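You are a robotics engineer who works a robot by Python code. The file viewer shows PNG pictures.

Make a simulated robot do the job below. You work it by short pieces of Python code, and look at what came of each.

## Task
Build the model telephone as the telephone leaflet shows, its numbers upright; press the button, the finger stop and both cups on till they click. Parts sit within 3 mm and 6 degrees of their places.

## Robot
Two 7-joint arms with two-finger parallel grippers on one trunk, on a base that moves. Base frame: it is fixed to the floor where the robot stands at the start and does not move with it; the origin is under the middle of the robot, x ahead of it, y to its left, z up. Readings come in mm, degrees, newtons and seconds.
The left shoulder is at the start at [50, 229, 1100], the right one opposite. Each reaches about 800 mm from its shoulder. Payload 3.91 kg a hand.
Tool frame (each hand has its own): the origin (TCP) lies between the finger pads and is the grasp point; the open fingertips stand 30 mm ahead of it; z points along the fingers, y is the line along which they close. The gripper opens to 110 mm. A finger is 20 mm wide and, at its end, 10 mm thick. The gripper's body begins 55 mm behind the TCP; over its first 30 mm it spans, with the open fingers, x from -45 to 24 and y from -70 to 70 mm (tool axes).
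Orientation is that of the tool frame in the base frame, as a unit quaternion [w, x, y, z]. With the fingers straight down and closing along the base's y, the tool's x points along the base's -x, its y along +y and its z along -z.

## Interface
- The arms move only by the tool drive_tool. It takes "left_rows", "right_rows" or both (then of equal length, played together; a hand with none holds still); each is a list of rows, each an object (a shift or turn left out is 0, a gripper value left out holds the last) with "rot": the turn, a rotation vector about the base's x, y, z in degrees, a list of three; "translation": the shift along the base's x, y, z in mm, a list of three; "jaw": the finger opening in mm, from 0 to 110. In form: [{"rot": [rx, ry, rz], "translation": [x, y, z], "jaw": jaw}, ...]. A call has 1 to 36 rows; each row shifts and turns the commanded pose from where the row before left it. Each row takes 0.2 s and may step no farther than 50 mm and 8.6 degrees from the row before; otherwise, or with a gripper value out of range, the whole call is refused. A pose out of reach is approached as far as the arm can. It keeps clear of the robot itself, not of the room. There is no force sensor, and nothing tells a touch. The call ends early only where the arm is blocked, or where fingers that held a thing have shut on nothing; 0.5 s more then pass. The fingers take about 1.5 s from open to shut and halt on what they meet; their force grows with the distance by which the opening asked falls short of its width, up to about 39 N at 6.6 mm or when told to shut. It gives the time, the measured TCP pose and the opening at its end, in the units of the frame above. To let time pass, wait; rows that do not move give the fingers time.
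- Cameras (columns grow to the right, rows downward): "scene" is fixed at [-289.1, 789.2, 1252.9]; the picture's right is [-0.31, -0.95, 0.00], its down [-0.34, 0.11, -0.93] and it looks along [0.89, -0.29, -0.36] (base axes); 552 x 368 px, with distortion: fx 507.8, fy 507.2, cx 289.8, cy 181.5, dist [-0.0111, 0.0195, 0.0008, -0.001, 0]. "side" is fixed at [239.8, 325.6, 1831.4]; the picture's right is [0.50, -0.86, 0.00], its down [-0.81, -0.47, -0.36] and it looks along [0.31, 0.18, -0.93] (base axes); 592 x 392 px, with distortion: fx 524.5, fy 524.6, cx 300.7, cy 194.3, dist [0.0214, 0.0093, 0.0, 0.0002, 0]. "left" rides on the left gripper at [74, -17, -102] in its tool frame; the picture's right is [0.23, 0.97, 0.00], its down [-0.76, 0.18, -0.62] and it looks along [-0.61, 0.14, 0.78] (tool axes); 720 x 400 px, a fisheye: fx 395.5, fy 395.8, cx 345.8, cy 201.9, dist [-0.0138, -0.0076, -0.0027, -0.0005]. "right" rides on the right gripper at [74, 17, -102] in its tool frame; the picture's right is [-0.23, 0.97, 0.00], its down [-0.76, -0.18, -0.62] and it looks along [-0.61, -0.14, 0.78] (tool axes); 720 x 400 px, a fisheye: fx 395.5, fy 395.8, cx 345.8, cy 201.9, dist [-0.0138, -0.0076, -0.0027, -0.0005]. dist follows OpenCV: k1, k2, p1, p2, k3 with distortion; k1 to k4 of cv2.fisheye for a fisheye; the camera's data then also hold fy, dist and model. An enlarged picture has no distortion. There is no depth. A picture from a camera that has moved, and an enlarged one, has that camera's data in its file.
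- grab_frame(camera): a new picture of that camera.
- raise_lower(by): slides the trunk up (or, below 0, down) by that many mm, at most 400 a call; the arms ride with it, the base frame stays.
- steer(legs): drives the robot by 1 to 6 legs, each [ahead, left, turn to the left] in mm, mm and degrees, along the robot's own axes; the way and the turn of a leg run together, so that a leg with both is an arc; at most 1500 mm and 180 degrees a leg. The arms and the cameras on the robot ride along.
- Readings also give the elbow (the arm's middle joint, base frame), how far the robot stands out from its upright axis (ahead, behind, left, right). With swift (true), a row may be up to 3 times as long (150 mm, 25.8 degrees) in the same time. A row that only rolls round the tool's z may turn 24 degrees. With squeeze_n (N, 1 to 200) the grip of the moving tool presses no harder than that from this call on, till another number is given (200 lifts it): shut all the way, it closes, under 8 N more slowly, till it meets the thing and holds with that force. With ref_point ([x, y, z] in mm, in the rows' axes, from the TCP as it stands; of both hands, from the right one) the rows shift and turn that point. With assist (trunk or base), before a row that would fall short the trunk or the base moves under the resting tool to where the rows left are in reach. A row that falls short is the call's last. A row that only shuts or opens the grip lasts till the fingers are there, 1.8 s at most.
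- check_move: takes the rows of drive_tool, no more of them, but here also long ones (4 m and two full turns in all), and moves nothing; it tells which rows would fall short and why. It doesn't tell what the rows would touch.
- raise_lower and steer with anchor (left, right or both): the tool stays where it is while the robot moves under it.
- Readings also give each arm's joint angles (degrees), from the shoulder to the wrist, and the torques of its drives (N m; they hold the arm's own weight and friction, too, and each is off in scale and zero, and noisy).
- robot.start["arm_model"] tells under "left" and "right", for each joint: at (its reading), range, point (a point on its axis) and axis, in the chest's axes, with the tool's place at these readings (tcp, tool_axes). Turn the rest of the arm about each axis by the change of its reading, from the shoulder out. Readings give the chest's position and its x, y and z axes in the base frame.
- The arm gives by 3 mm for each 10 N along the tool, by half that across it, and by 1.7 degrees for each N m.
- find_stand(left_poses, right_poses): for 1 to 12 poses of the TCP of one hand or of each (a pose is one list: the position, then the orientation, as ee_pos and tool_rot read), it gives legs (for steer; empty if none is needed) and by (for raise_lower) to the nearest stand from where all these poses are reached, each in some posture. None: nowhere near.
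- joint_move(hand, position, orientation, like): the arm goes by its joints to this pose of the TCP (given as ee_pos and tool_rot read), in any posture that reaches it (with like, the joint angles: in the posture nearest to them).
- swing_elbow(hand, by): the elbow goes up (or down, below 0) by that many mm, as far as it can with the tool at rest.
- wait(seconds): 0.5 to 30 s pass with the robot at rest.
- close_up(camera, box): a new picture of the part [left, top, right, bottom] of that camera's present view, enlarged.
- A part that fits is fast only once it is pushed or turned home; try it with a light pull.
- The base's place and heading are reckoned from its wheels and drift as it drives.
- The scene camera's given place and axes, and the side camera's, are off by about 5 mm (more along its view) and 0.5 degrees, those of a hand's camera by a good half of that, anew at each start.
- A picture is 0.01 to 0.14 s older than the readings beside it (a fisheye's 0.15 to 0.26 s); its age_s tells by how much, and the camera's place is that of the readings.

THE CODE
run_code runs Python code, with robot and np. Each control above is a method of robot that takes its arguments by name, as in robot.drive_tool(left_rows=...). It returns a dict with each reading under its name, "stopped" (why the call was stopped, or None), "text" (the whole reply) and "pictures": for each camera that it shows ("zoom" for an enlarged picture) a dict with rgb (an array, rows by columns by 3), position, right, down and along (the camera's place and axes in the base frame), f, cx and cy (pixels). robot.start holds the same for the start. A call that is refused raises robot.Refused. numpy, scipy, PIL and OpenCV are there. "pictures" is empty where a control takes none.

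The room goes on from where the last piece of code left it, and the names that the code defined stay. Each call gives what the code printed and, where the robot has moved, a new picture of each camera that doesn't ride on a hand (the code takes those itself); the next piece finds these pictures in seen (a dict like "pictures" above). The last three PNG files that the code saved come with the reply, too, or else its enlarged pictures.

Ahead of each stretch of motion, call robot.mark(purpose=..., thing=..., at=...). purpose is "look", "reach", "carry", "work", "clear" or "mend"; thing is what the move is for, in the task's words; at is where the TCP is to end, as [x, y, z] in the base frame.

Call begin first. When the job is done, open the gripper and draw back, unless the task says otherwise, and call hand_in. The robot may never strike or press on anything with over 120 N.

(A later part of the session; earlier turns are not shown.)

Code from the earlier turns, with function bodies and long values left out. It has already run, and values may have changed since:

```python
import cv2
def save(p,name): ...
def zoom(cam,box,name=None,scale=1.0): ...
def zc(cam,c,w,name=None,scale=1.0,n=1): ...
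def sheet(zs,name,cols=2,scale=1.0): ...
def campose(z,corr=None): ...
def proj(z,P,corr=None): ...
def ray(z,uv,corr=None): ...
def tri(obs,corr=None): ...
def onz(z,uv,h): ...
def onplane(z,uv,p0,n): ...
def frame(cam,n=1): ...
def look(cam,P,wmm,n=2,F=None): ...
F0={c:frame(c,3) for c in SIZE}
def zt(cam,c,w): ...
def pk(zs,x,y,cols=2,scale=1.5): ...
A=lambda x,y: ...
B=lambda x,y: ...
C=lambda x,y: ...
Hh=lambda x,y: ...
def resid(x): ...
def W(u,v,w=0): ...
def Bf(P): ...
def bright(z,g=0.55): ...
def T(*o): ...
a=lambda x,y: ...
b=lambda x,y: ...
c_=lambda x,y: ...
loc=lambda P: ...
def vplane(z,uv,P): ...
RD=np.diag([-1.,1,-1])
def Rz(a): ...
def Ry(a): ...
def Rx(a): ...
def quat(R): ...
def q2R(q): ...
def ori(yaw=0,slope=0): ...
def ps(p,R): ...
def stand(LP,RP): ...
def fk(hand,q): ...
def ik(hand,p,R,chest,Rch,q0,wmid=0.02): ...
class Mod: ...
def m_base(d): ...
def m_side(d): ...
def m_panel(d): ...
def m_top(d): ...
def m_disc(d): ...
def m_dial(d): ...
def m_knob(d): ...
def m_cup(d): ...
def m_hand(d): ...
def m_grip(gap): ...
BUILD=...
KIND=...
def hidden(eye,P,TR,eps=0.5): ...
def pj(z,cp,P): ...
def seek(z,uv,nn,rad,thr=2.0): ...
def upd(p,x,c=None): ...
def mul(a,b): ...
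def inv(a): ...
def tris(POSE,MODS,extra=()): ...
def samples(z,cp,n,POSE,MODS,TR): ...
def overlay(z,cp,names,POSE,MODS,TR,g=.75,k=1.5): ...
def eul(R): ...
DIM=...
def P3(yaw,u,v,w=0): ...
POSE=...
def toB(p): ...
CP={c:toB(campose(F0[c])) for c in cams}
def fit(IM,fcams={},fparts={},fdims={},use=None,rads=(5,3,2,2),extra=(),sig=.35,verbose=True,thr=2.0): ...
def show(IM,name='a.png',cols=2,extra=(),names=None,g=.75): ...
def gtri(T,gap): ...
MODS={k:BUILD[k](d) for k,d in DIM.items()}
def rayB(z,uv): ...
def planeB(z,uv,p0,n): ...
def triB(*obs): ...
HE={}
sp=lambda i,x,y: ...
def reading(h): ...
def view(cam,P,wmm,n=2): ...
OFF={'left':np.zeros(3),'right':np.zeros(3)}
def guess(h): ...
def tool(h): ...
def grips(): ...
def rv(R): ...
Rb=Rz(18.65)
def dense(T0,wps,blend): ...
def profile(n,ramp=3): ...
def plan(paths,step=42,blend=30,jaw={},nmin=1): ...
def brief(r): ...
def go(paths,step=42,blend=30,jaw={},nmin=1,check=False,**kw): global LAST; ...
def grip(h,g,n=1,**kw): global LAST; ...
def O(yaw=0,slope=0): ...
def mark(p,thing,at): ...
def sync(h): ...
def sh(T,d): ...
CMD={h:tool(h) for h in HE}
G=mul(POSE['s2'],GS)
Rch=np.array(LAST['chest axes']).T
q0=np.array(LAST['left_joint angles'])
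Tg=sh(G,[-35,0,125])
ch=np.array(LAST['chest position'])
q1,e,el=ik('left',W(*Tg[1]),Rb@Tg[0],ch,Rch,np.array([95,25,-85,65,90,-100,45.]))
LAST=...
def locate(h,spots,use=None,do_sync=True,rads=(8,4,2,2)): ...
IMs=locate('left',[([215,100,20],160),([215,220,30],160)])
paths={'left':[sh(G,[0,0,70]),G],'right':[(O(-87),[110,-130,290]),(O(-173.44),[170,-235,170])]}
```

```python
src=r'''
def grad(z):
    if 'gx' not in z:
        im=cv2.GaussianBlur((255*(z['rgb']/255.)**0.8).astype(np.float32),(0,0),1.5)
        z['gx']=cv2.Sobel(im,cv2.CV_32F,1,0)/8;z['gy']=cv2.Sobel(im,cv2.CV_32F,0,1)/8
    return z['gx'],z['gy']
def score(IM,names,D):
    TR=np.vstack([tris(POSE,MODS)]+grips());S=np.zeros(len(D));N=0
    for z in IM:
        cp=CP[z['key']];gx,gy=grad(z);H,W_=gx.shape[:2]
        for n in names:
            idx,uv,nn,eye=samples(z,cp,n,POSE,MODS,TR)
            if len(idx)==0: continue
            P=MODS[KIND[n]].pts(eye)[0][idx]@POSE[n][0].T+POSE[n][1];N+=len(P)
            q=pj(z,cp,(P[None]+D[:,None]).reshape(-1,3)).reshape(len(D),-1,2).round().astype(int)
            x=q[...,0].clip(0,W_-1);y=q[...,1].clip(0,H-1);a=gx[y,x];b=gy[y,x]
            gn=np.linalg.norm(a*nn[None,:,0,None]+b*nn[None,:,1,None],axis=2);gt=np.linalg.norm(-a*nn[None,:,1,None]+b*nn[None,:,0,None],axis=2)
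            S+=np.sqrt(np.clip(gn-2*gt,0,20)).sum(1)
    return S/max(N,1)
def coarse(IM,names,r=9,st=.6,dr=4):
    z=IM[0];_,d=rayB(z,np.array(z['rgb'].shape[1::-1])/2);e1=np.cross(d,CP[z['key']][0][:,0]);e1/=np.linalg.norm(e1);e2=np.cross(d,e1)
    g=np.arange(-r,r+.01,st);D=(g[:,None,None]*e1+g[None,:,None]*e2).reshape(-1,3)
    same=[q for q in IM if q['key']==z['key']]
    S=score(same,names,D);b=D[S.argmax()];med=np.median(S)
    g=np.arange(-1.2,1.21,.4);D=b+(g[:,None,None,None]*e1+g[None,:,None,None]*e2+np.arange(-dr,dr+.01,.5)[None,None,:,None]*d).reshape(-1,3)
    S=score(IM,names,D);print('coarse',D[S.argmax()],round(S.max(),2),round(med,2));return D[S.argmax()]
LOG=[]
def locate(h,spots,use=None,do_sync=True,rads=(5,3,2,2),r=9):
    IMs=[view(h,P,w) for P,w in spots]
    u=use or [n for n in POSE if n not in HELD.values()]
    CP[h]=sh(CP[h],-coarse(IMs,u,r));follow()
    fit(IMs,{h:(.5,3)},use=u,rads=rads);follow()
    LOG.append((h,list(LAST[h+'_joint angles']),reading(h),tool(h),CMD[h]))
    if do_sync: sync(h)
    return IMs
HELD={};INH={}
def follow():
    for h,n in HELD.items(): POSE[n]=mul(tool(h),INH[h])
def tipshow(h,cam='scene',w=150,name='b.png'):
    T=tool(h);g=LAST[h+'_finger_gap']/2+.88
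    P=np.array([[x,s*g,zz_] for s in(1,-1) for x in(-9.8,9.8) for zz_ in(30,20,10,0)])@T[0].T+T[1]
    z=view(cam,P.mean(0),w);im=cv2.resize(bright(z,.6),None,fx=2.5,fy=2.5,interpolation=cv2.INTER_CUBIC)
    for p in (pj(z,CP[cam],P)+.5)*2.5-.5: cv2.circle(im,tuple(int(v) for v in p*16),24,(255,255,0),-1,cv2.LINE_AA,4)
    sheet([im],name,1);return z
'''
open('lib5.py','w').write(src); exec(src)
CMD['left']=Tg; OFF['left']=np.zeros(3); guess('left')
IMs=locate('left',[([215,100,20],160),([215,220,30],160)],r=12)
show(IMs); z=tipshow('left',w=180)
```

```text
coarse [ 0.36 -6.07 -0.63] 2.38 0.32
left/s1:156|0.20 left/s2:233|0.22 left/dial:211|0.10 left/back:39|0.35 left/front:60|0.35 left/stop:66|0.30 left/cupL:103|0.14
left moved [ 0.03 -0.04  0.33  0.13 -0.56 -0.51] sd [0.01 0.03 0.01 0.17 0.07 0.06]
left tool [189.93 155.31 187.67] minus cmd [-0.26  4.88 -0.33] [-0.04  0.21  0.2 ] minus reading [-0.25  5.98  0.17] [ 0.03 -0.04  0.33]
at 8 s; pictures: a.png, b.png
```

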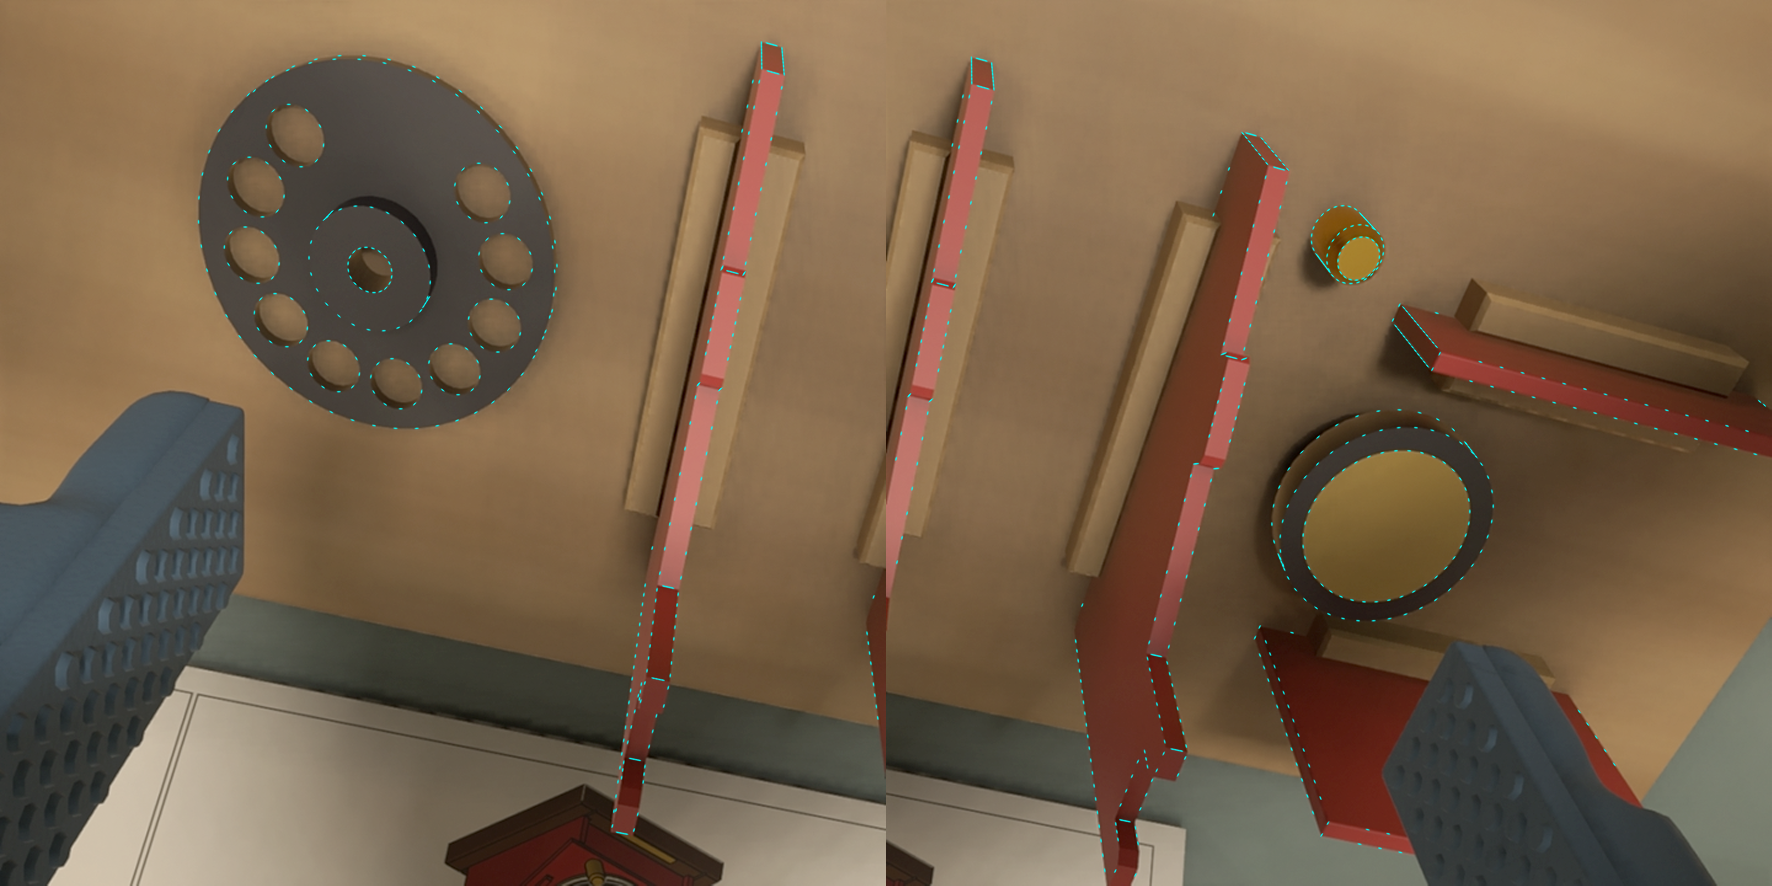

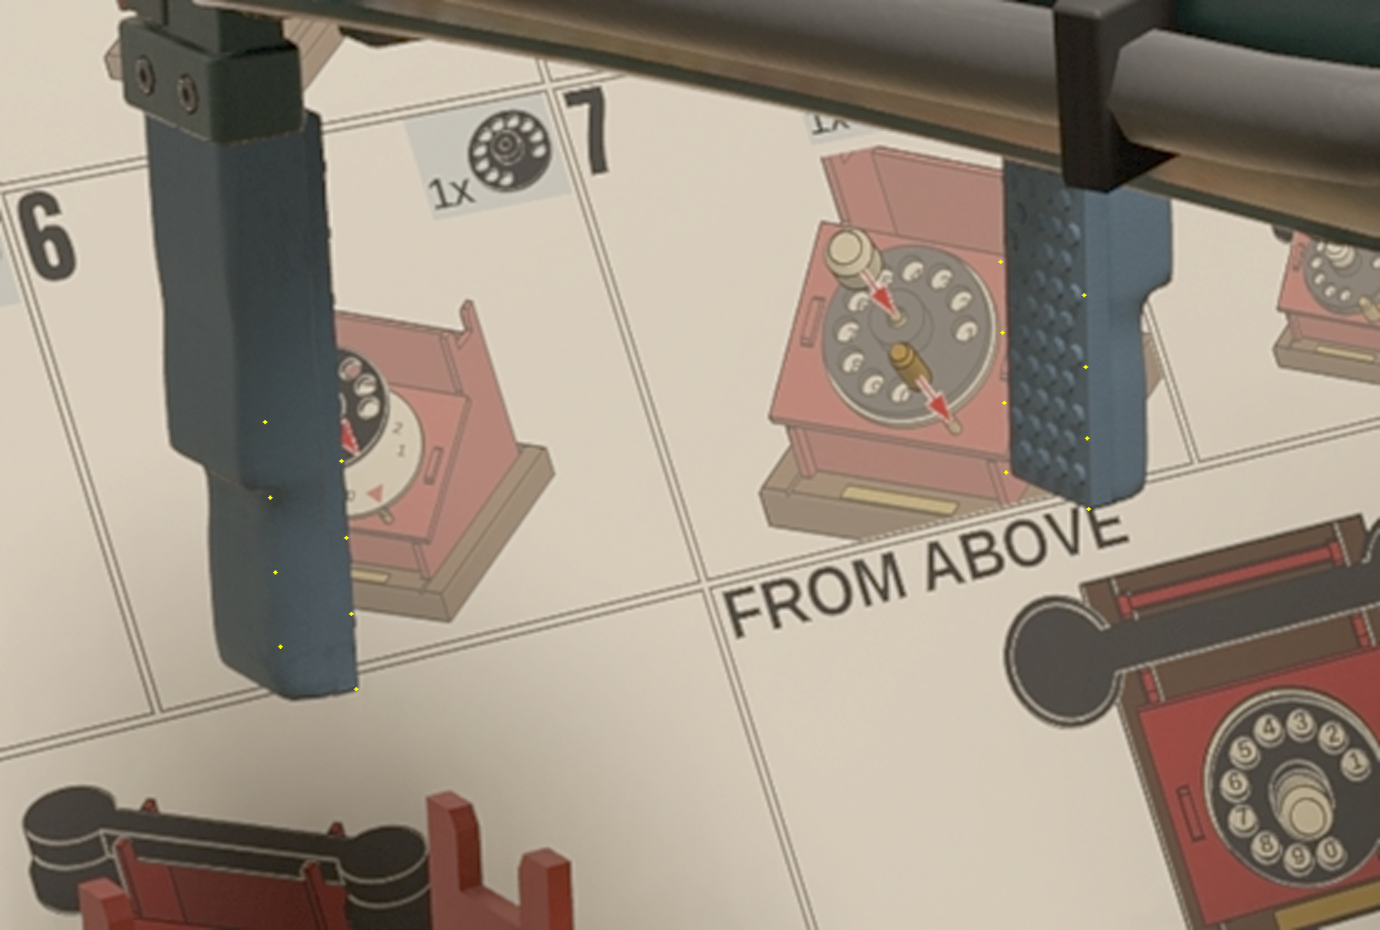

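```python
mark('reach','first side wall',G[1])
paths={'left':[sh(G,[0,0,70]),sh(G,[0,0,22])],'right':[(O(-87),[110,-130,290]),(O(-173.44),[170,-235,170])]}
go(paths,step=47,blend=50,jaw={'left':[(0,24)],'right':[(0,34)]})
IMs=locate('left',[([215,110,20],140),([215,210,30],140)])
show(IMs)
```

```text
24 rows t 13.1 stopped None chest z 1159.9
  left [225.08 151.26  84.67] vs cmd [-0.11  0.83 -0.33] [ 0.02  0.11 -0.13] gap 24.1 q [ 82.  18. -90.  60.  84. -84.  43.] tq [15.76, -0.54, 4.47, 1.0, -0.04, -0.01, 0.1] elb [ -7. 332. 309.]
  right [ 169.14 -236.56  168.2 ] vs cmd [-0.86 -1.56 -1.8 ] [-0.14 -0.22 -0.03] gap 34.3 q [ 104.   44. -110.   84.  -79.   81.   31.] tq [12.25, -0.61, 5.96, -1.0, -0.06, -0.07, -0.11] elb [ -81. -406.  405.]
["left joints allow a turn about the tool's z of: [210.0, -130.0]", "right joints allow a turn about the tool's z of: [140.0, -200.0]"]
coarse [-0.88  0.83 -1.29] 2.68 0.5
left/s2:181|0.20 left/dial:193|0.11 left/s1:107|0.16 left/back:58|0.36 left/front:53|0.37 left/stop:59|0.25 left/cupL:104|0.14
left moved [ 0.17 -0.03  0.27  0.11 -0.81 -0.08] sd [0.01 0.03 0.01 0.09 0.04 0.04]
left tool [226.05 150.26  85.96] minus cmd [ 0.85 -0.17  0.96] [0.19 0.08 0.15] minus reading [0.71 4.98 1.47] [ 0.17 -0.03  0.27]
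at 13 s; pictures: scene, side, a.png
```

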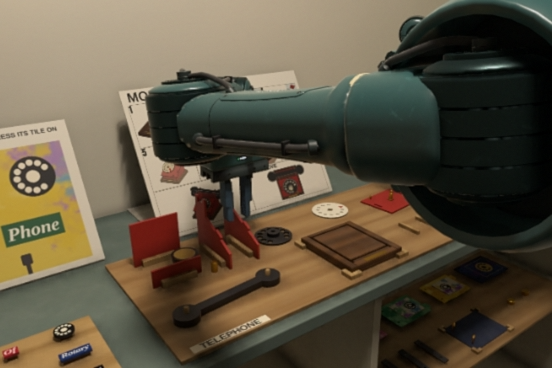

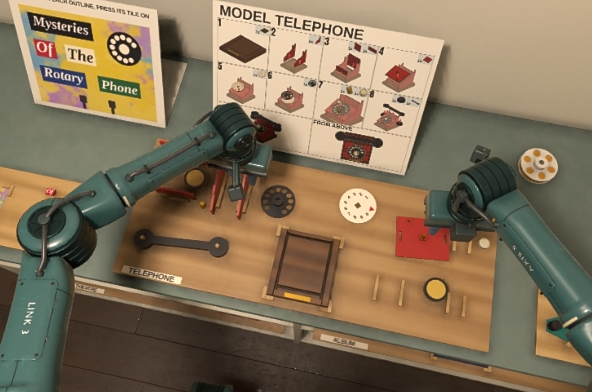

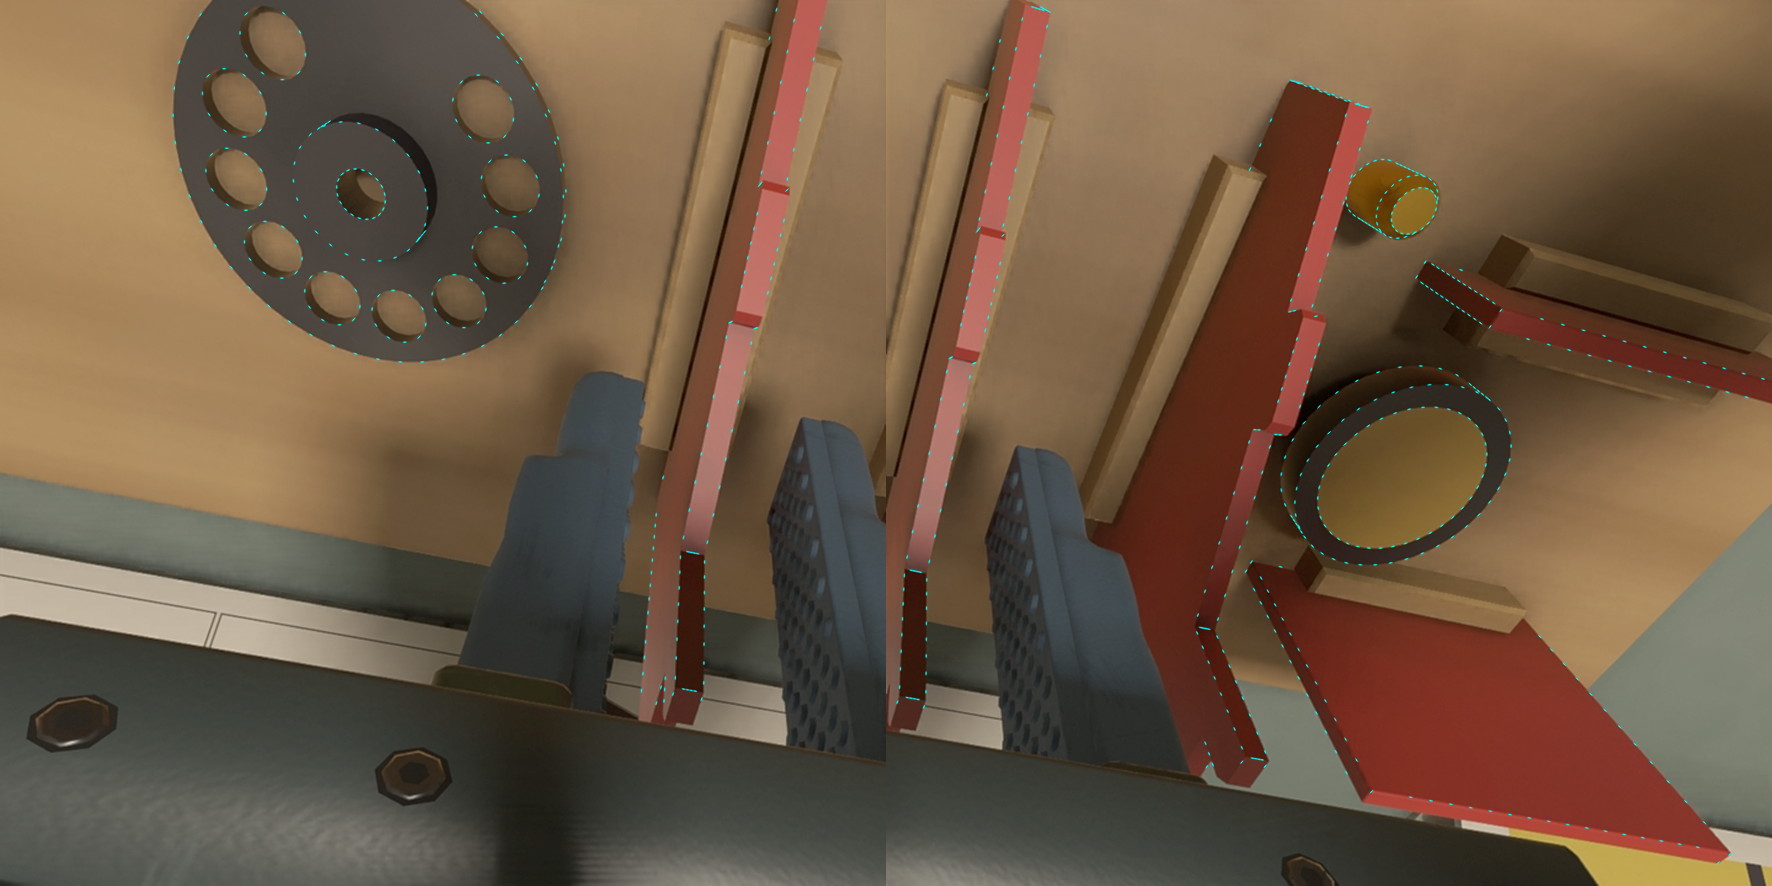

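```python
go({'left':[G]},step=12)
grip('left',0,squeeze_n=25)
guess('left')
IMs=locate('left',[([215,110,20],130),([215,210,30],130)],use=[n for n in POSE if n!='s2'],r=3)
Zs=[view('scene',[215,170,50],170)]
fit(IMs+Zs,{},{'s2':[1,1,1,2,2,2]},use=['s2'])
HELD['left']='s2';INH['left']=mul(inv(tool('left')),POSE['s2']);x=inv(INH['left']);print(x[1],rv(x[0]@RD.T))
show(IMs+Zs)
```

```text
2 rows t 14.1 stopped None chest z 1160.0
  left [226.33 150.48  63.76] vs cmd [1.14 0.05 0.76] [-0.28 -0.3  -0.24] gap 24.1 q [ 79.  18. -90.  60.  83. -82.  42.] tq [15.81, 0.36, 4.55, 1.11, 0.0, 0.03, 0.07] elb [ -9. 332. 295.]
  right [ 169.02 -236.62  168.3 ] vs cmd [-0.98 -1.62 -1.7 ] [-0.24 -0.09 -0.03] gap 34.3 q [ 104.   44. -110.   84.  -79.   81.   31.] tq [12.5, -1.3, 6.1, -1.18, -0.01, 0.06, -0.06] elb [ -81. -406.  405.]
["left joints allow a turn about the tool's z of: [210.0, -130.0]"]
t 15.4 left gap 3.4 None pos vs cmd [ 1.08 -0.13  0.66]
coarse [ 1.1  -0.91  0.92] 2.27 0.67
left/dial:198|0.13 left/s1:97|0.25 left/back:29|0.34 left/front:55|0.38 left/stop:56|0.28 left/cupL:101|0.18
left moved [ 0.15 -0.03  0.37  0.34 -0.82 -0.62] sd [0.02 0.04 0.01 0.12 0.07 0.05]
left tool [225.46 151.12  62.2 ] minus cmd [ 0.27  0.69 -0.8 ] [-0.13 -0.34  0.13] minus reading [-0.09  5.81  0.01] [ 0.15 -0.03  0.37]
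left/s2:104|0.20 scene/s2:74|0.19
s2 [-0.35 -0.03 -0.08] [157.16 150.78   0.11] sd [0.08 0.08 0.04 0.03 0.03 0.09]
[68.33  0.06 62.06] [ 0.22 -0.31  0.1 ]
at 15 s; pictures: scene, side, a.png
```

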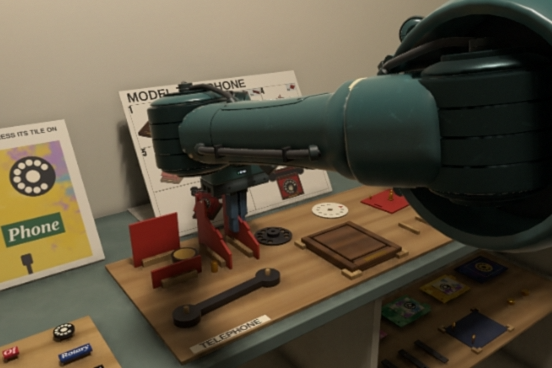

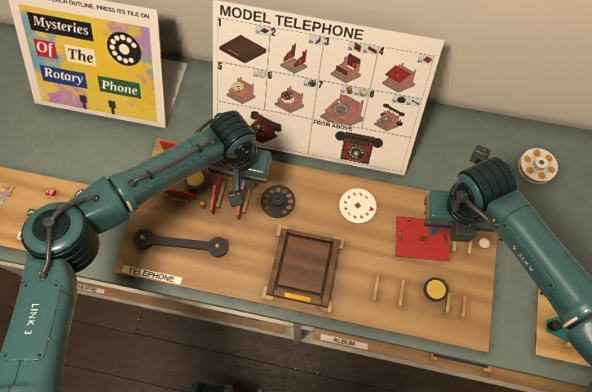

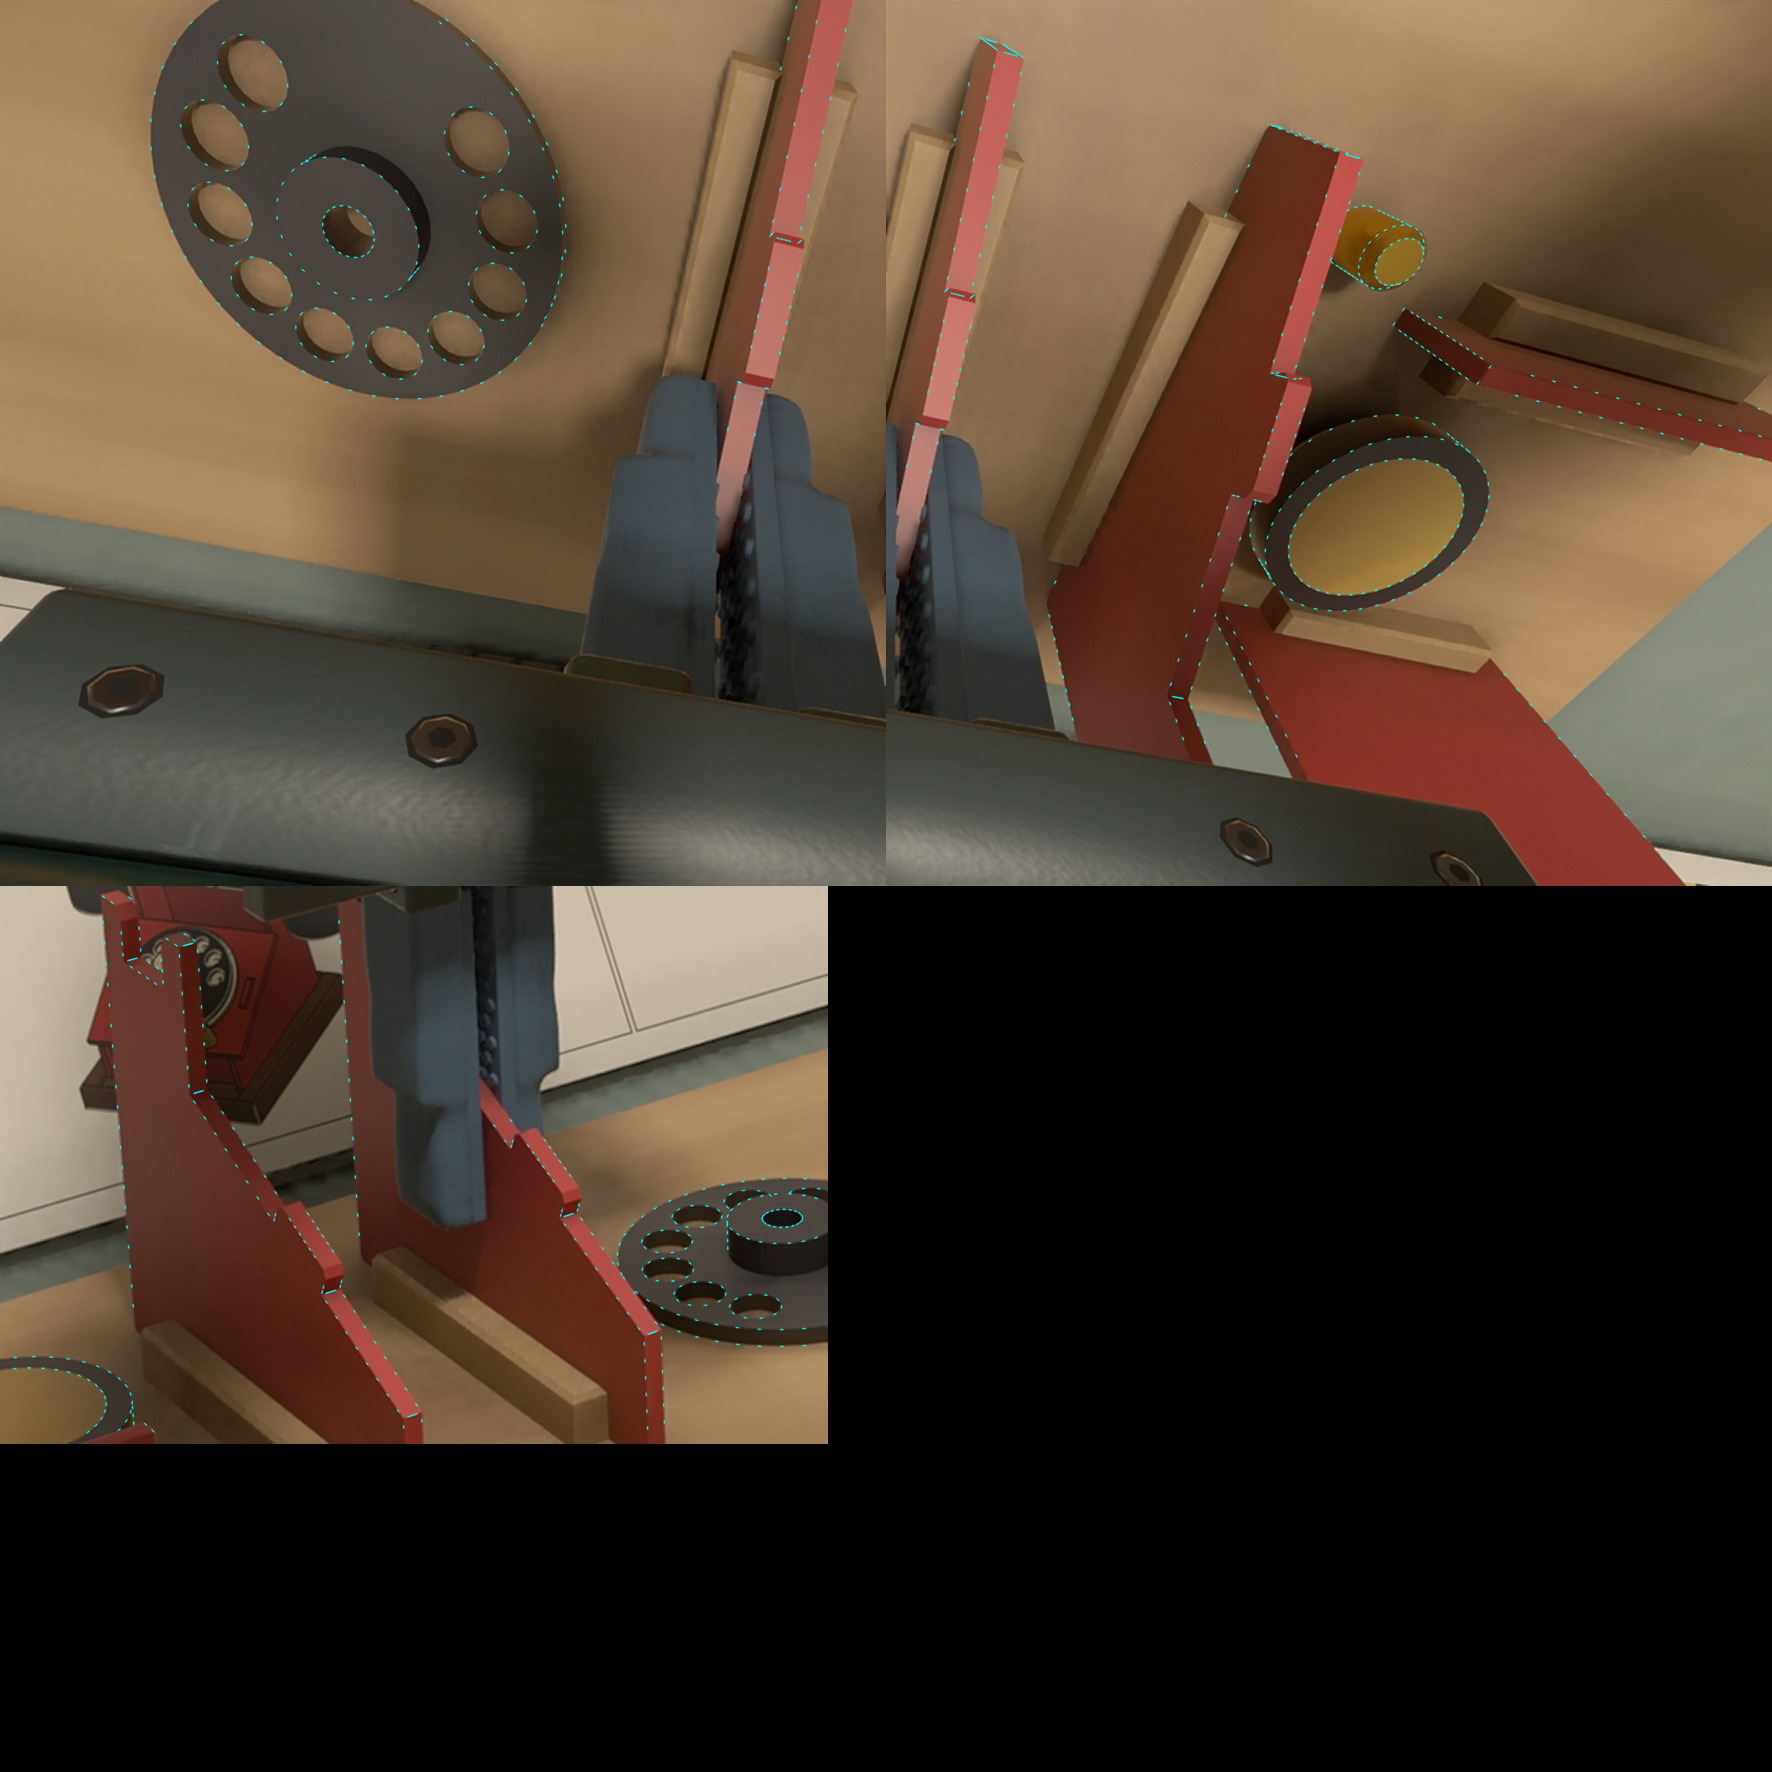

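```python
def tf(h,Tp): return mul(Tp,inv(INH[h]))
def onbase(u,v,w,R=np.eye(3)): return mul(POSE['base'],(R,np.array([u,v,w],float)))
TG={'s2':onbase(-55,-45,6),'s1':onbase(-55,45,6),'back':onbase(57,0,6),'front':onbase(-48,0,6)}
E=tf('left',TG['s2'])
mark('carry','first side wall',E[1])
go({'left':[sh(CMD['left'],[0,0,52]),sh(E,[0,0,46]),sh(E,[0,0,17])]},step=36,blend=[(28,50),(50,25)])
def held(h,IMs,Zs,sig=(1,1,1,2,2,2),rads=(5,3,2,2)):
    n=HELD[h]
    fit(IMs+Zs,{},{n:list(sig)},use=[n],rads=rads)
    INH[h]=mul(inv(tool(h)),POSE[n]);x=inv(INH[h]);print('tool in part',x[1],rv(x[0]@RD.T))
    if n in TG: e=mul(inv(TG[n]),POSE[n]);print('part in target',e[1],rv(e[0]))
IMs=locate('left',[([100,-45,16],130),([100,20,16],130)])
Zs=[view('scene',[90,-30,55],200),view('side',[70,-30,30],170)]
held('left',IMs,Zs)
show(IMs+Zs,g=.6)
```

```text
11 rows t 18.1 stopped None chest z 1160.1
  left [ 97.96 -43.74  85.6 ] vs cmd [-2.19  0.58  0.54] [-0.03  0.05 -0.59] gap 3.5 q [ 80.   0. -92.  74.  81. -86.  74.] tq [14.18, -0.62, 5.27, 1.15, 0.07, -0.04, 0.03] elb [  2. 233. 301.]
  right [ 169.05 -236.53  168.2 ] vs cmd [-0.95 -1.53 -1.8 ] [-0.24 -0.09 -0.03] gap 34.3 q [ 104.   44. -110.   84.  -79.   81.   31.] tq [12.49, -0.71, 6.23, -0.98, 0.0, 0.04, -0.08] elb [ -81. -406.  405.]
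["left joints allow a turn about the tool's z of: [240.0, -100.0]"]
coarse [-0.91  1.64 -0.29] 2.8 0.71
left/base:287|0.37 left/disc:21|0.16 left/dial:106|0.12
left moved [ 0.04  0.14  0.43  1.07 -0.44 -0.  ] sd [0.03 0.03 0.02 0.09 0.11 0.09]
left tool [ 99.56 -45.2   85.73] minus cmd [-0.59 -0.88  0.66] [ 0.01  0.19 -0.16] minus reading [1.51 4.35 0.13] [0.04 0.14 0.43]
left/s2:86|0.62 scene/s2:107|0.16 side/s2:75|0.85
s2 [ 0.04  0.19 -0.45] [ 30.99 -44.67  23.33] sd [0.05 0.08 0.05 0.05 0.03 0.05]
tool in part [68.36  0.06 62.62] [ 0.19 -0.31  0.29]
part in target [-0.83 -0.42 17.33] [ 0.04  0.19 -0.35]
at 18 s; pictures: scene, side, a.png
```

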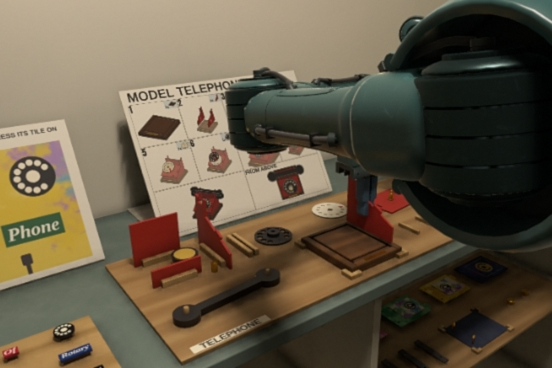

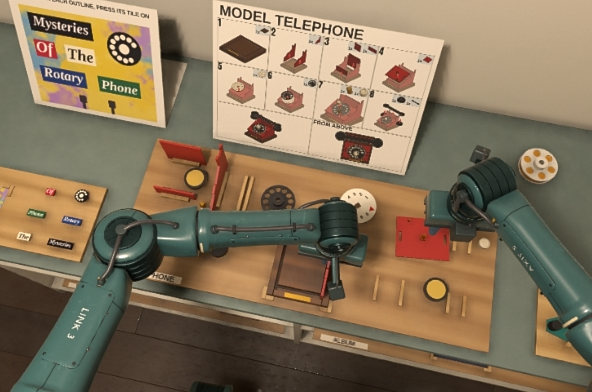

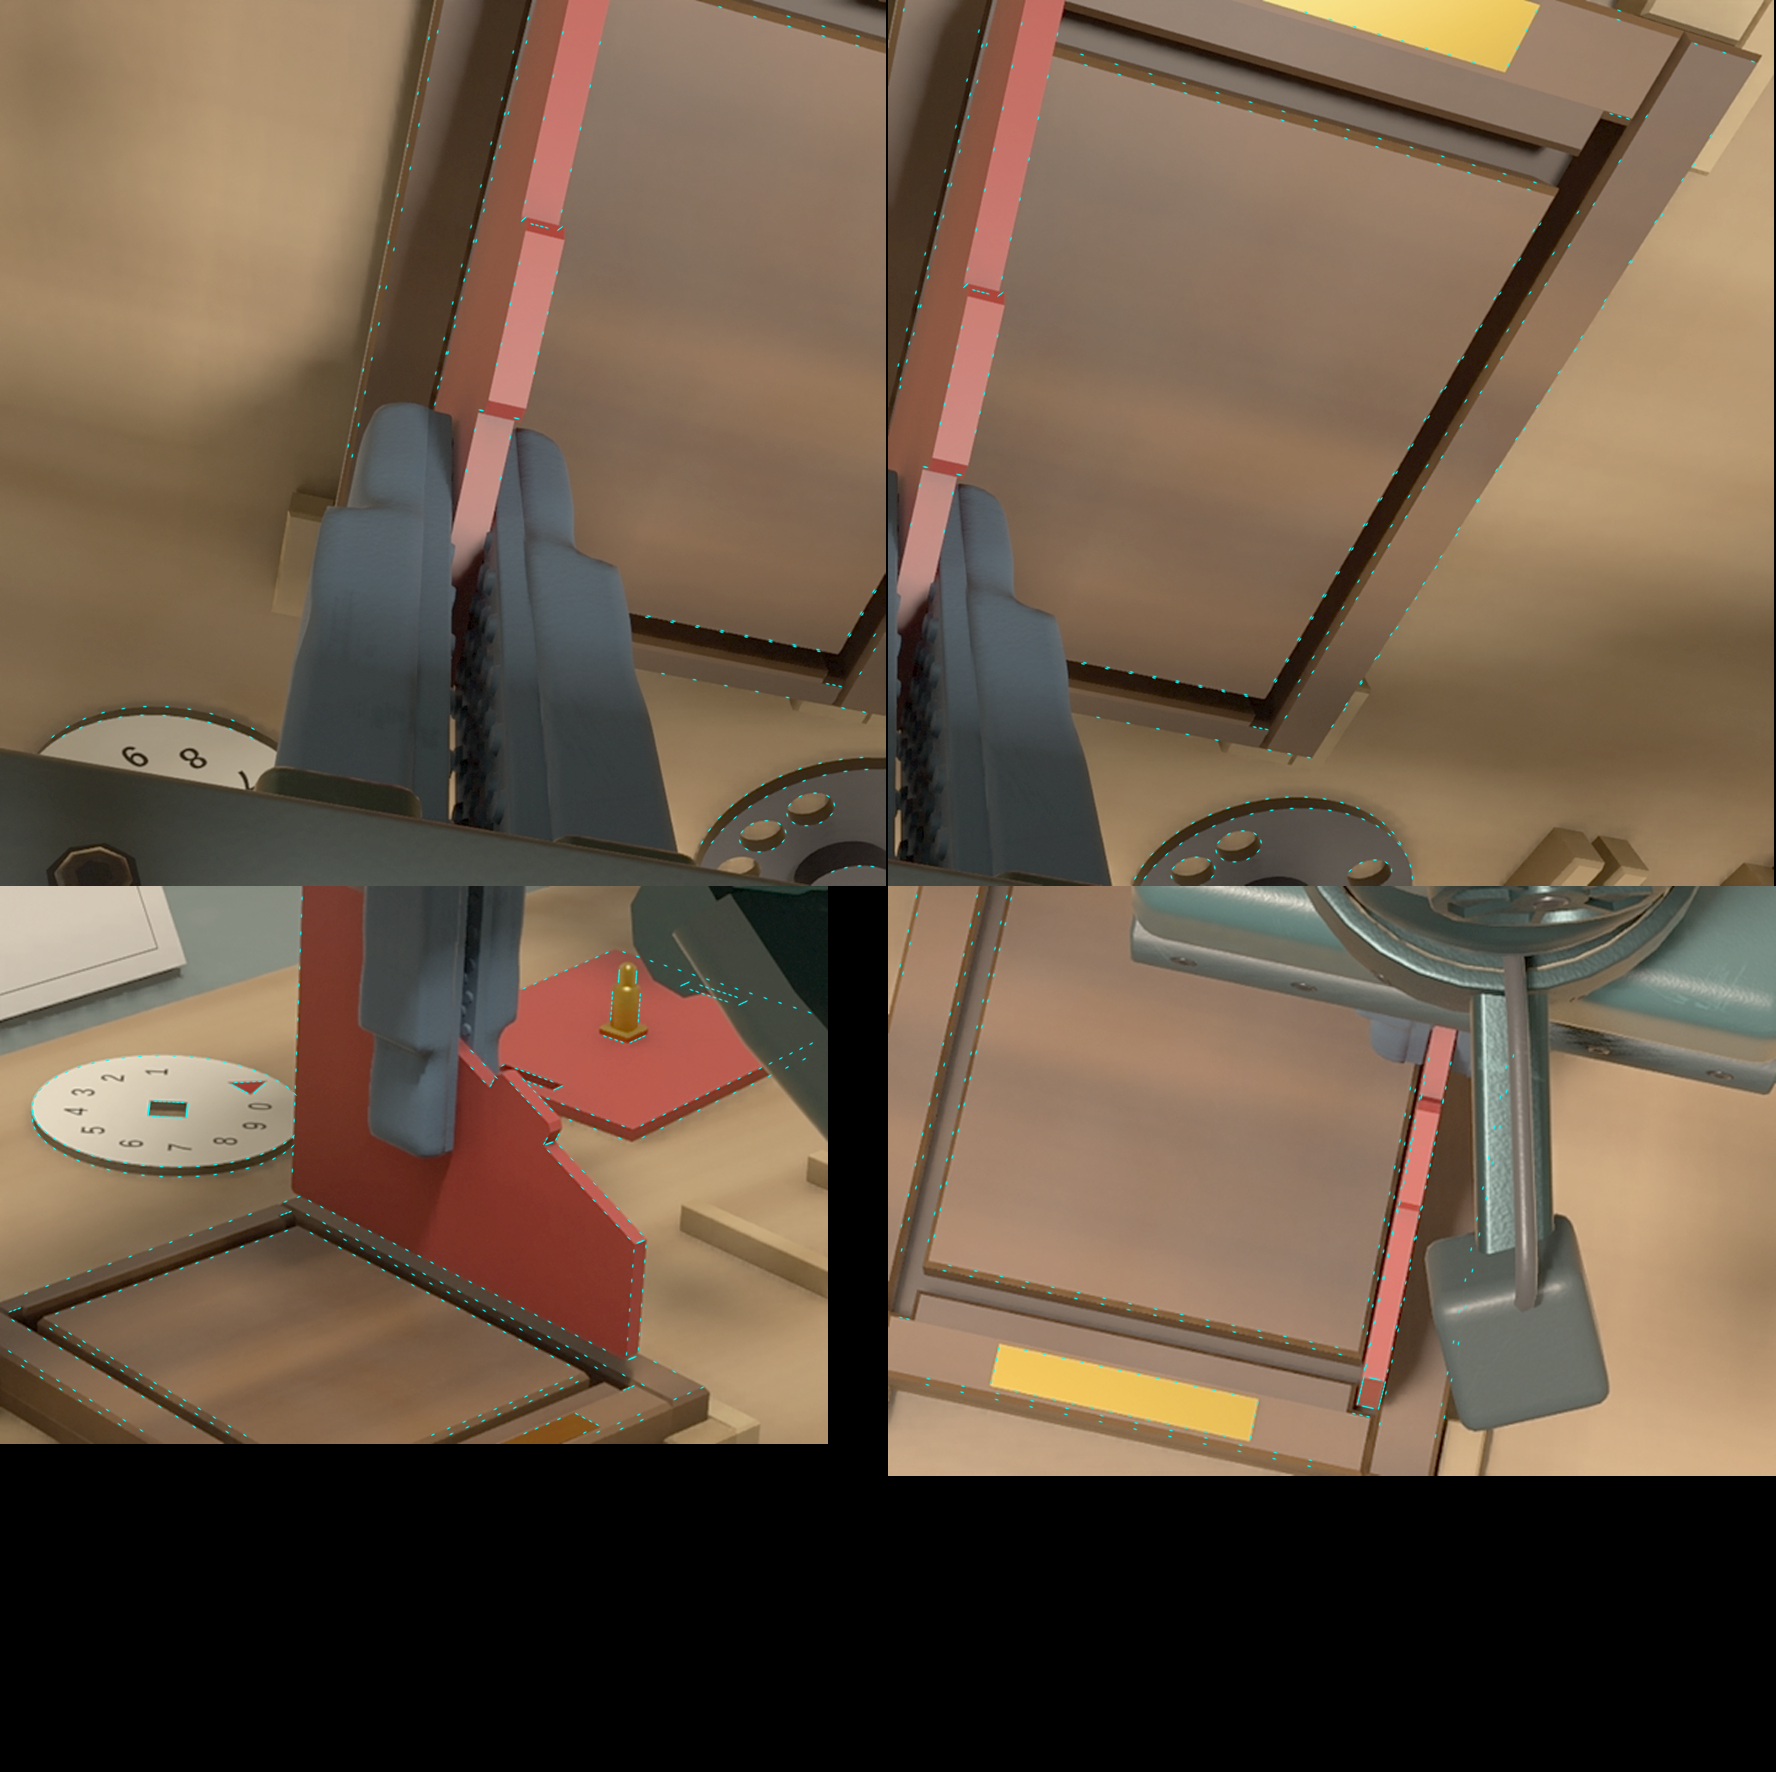

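```python
src=r'''
def m_base(d):
    m=Mod();H=d['H'];U=d['U'];V=d['V'];c=d['ch']
    def blk(x0,x1,y0,y1,nx,ny,cy=c):
        y0,y1=min(y0,y1),max(y0,y1)
        m.rect(x0,x1,y0,y1,H,nx,ny,.05);m.rect(x0-c,x1+c,y0-cy,y1+cy,H-c,nx,ny,.05)
        m.box(x0-c,x1+c,y0-cy,y1+cy,0,H-c)
        m.solid([(x0-c,y0-cy,H-c),(x1+c,y0-cy,H-c),(x1+c,y1+cy,H-c),(x0-c,y1+cy,H-c)],[(x0,y0,H),(x1,y0,H),(x1,y1,H),(x0,y1,H)])
    for s in(1,-1):
        blk(-U,U,s*d['go'],s*V,22,3)
        for u,w in((d['e0'],H),(d['e1'],H),(d['e0']+c,H-c),(d['e1']-c,H-c)): m.seg((u,s*43.2,w),(u,s*46,w),3)
        m.seg((s*U,-46,H),(s*U,46,H),14);m.seg((s*(U+c),-46,H-c),(s*(U+c),46,H-c),14)
    blk(d['i0'],d['i1'],-d['gi'],d['gi'],18,16)
    for u,w in((d['f0'],H),(d['f0']+c,H-c),(d['f1']-c,H-c)): m.seg((u,-41,w),(u,41,w),14)
    m.box(-U,d['e0'],-48,48,0,H); m.box(d['e1'],U,-48,48,0,H); m.box(d['e0'],d['f0'],-42,42,0,H); m.box(d['f1'],62,-42,42,0,H)
    m.rect(d['b0'],d['b1'],-d['bv'],d['bv'],H+d['bh'],5,14)
    return m.done()
def held(h,IMs,Zs,sig=(1,1,1,2,2,2),rads=(4,3,2,2),use=None,more={}):
    n=HELD[h]
    fit(IMs+Zs,{},{n:list(sig)},use=[n],rads=rads[:2],verbose=False)
    fit(IMs+Zs,{h:(.5,3)},{n:list(sig),**more},use=use,rads=rads[1:]);sync(h)
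    INH[h]=mul(inv(tool(h)),POSE[n]);x=inv(INH[h]);print('tool in part',x[1],rv(x[0]@RD.T))
    if n in TG: e=mul(inv(TG[n]),POSE[n]);print('part in target',e[1],rv(e[0]))
'''
open('lib6.py','w').write(src); exec(src)
BUILD['base']=m_base; DIM['base'].update(f0=-51.3,f1=60.3); MODS['base']=m_base(DIM['base'])
Zs+=[view('scene',[50,-40,25],110),view('scene',[130,-40,25],110),view('side',[45,-30,25],110),view('scene',[50,30,16],110)]
fit(IMs+Zs,{'left':(.5,3)},{'s2':[1,1,1,2,2,2],'base':[0,0,.3,.5,.5,0]},{'base':{k:.3 for k in['ch','f0','f1','gi','go','i0','i1','e0','e1']}},rads=(5,3,2,2))
held('left',IMs,Zs)
show(IMs+Zs[2:4],g=.6)
```

```text
left/base:384|0.38 left/s2:82|0.40 left/disc:21|0.18 left/dial:106|0.09 scene/base:646|0.31 scene/s2:203|0.13 scene/top:96|0.19 scene/disc:178|0.25 side/base:397|0.40 side/s2:142|0.33
s2 [ 0.08  0.16 -0.36] [ 30.79 -44.51  23.39] sd [0.04 0.05 0.03 0.03 0.03 0.03]
base [ 0.   0.  -0.1] [86.92  0.71  0.  ] sd [0.02 0.02 0.01]
left moved [-0.05 -0.17 -0.08 -0.66  0.42 -0.41] sd [0.02 0.02 0.01 0.08 0.07 0.08]
base {'H': 16.0, 'U': 66.5, 'V': 59.0, 'ch': 1.19, 'go': 48.19, 'gi': 41.74, 'i0': -44.71, 'i1': 53.7, 'e0': -56.48, 'e1': 61.33, 'b0': -65.5, 'b1': -57.5, 'bv': 25.0, 'bh': 0.5, 'f0': -51.33, 'f1': 60.06}
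left/base:384|0.37 left/s2:82|0.40 left/disc:21|0.19 left/dial:107|0.10 scene/base:646|0.31 scene/s2:203|0.14 scene/top:96|0.19 scene/disc:178|0.25 side/base:397|0.40 side/s2:142|0.33
s2 [ 0.08  0.16 -0.36] [ 30.79 -44.51  23.39] sd [0.04 0.05 0.03 0.03 0.03 0.03]
left moved [ 0.   -0.   -0.   -0.01  0.   -0.01] sd [0.02 0.02 0.01 0.07 0.07 0.07]
left tool [ 99.23 -44.97  85.52] minus cmd [-0.33  0.23 -0.21] [-0.05 -0.17 -0.08] minus reading [ 1.18  4.58 -0.08] [-0.01 -0.03  0.35]
tool in part [68.26  0.06 62.32] [ 0.1  -0.46  0.12]
part in target [-1.03 -0.26 17.39] [ 0.08  0.16 -0.26]
at 18 s; pictures: a.png
```

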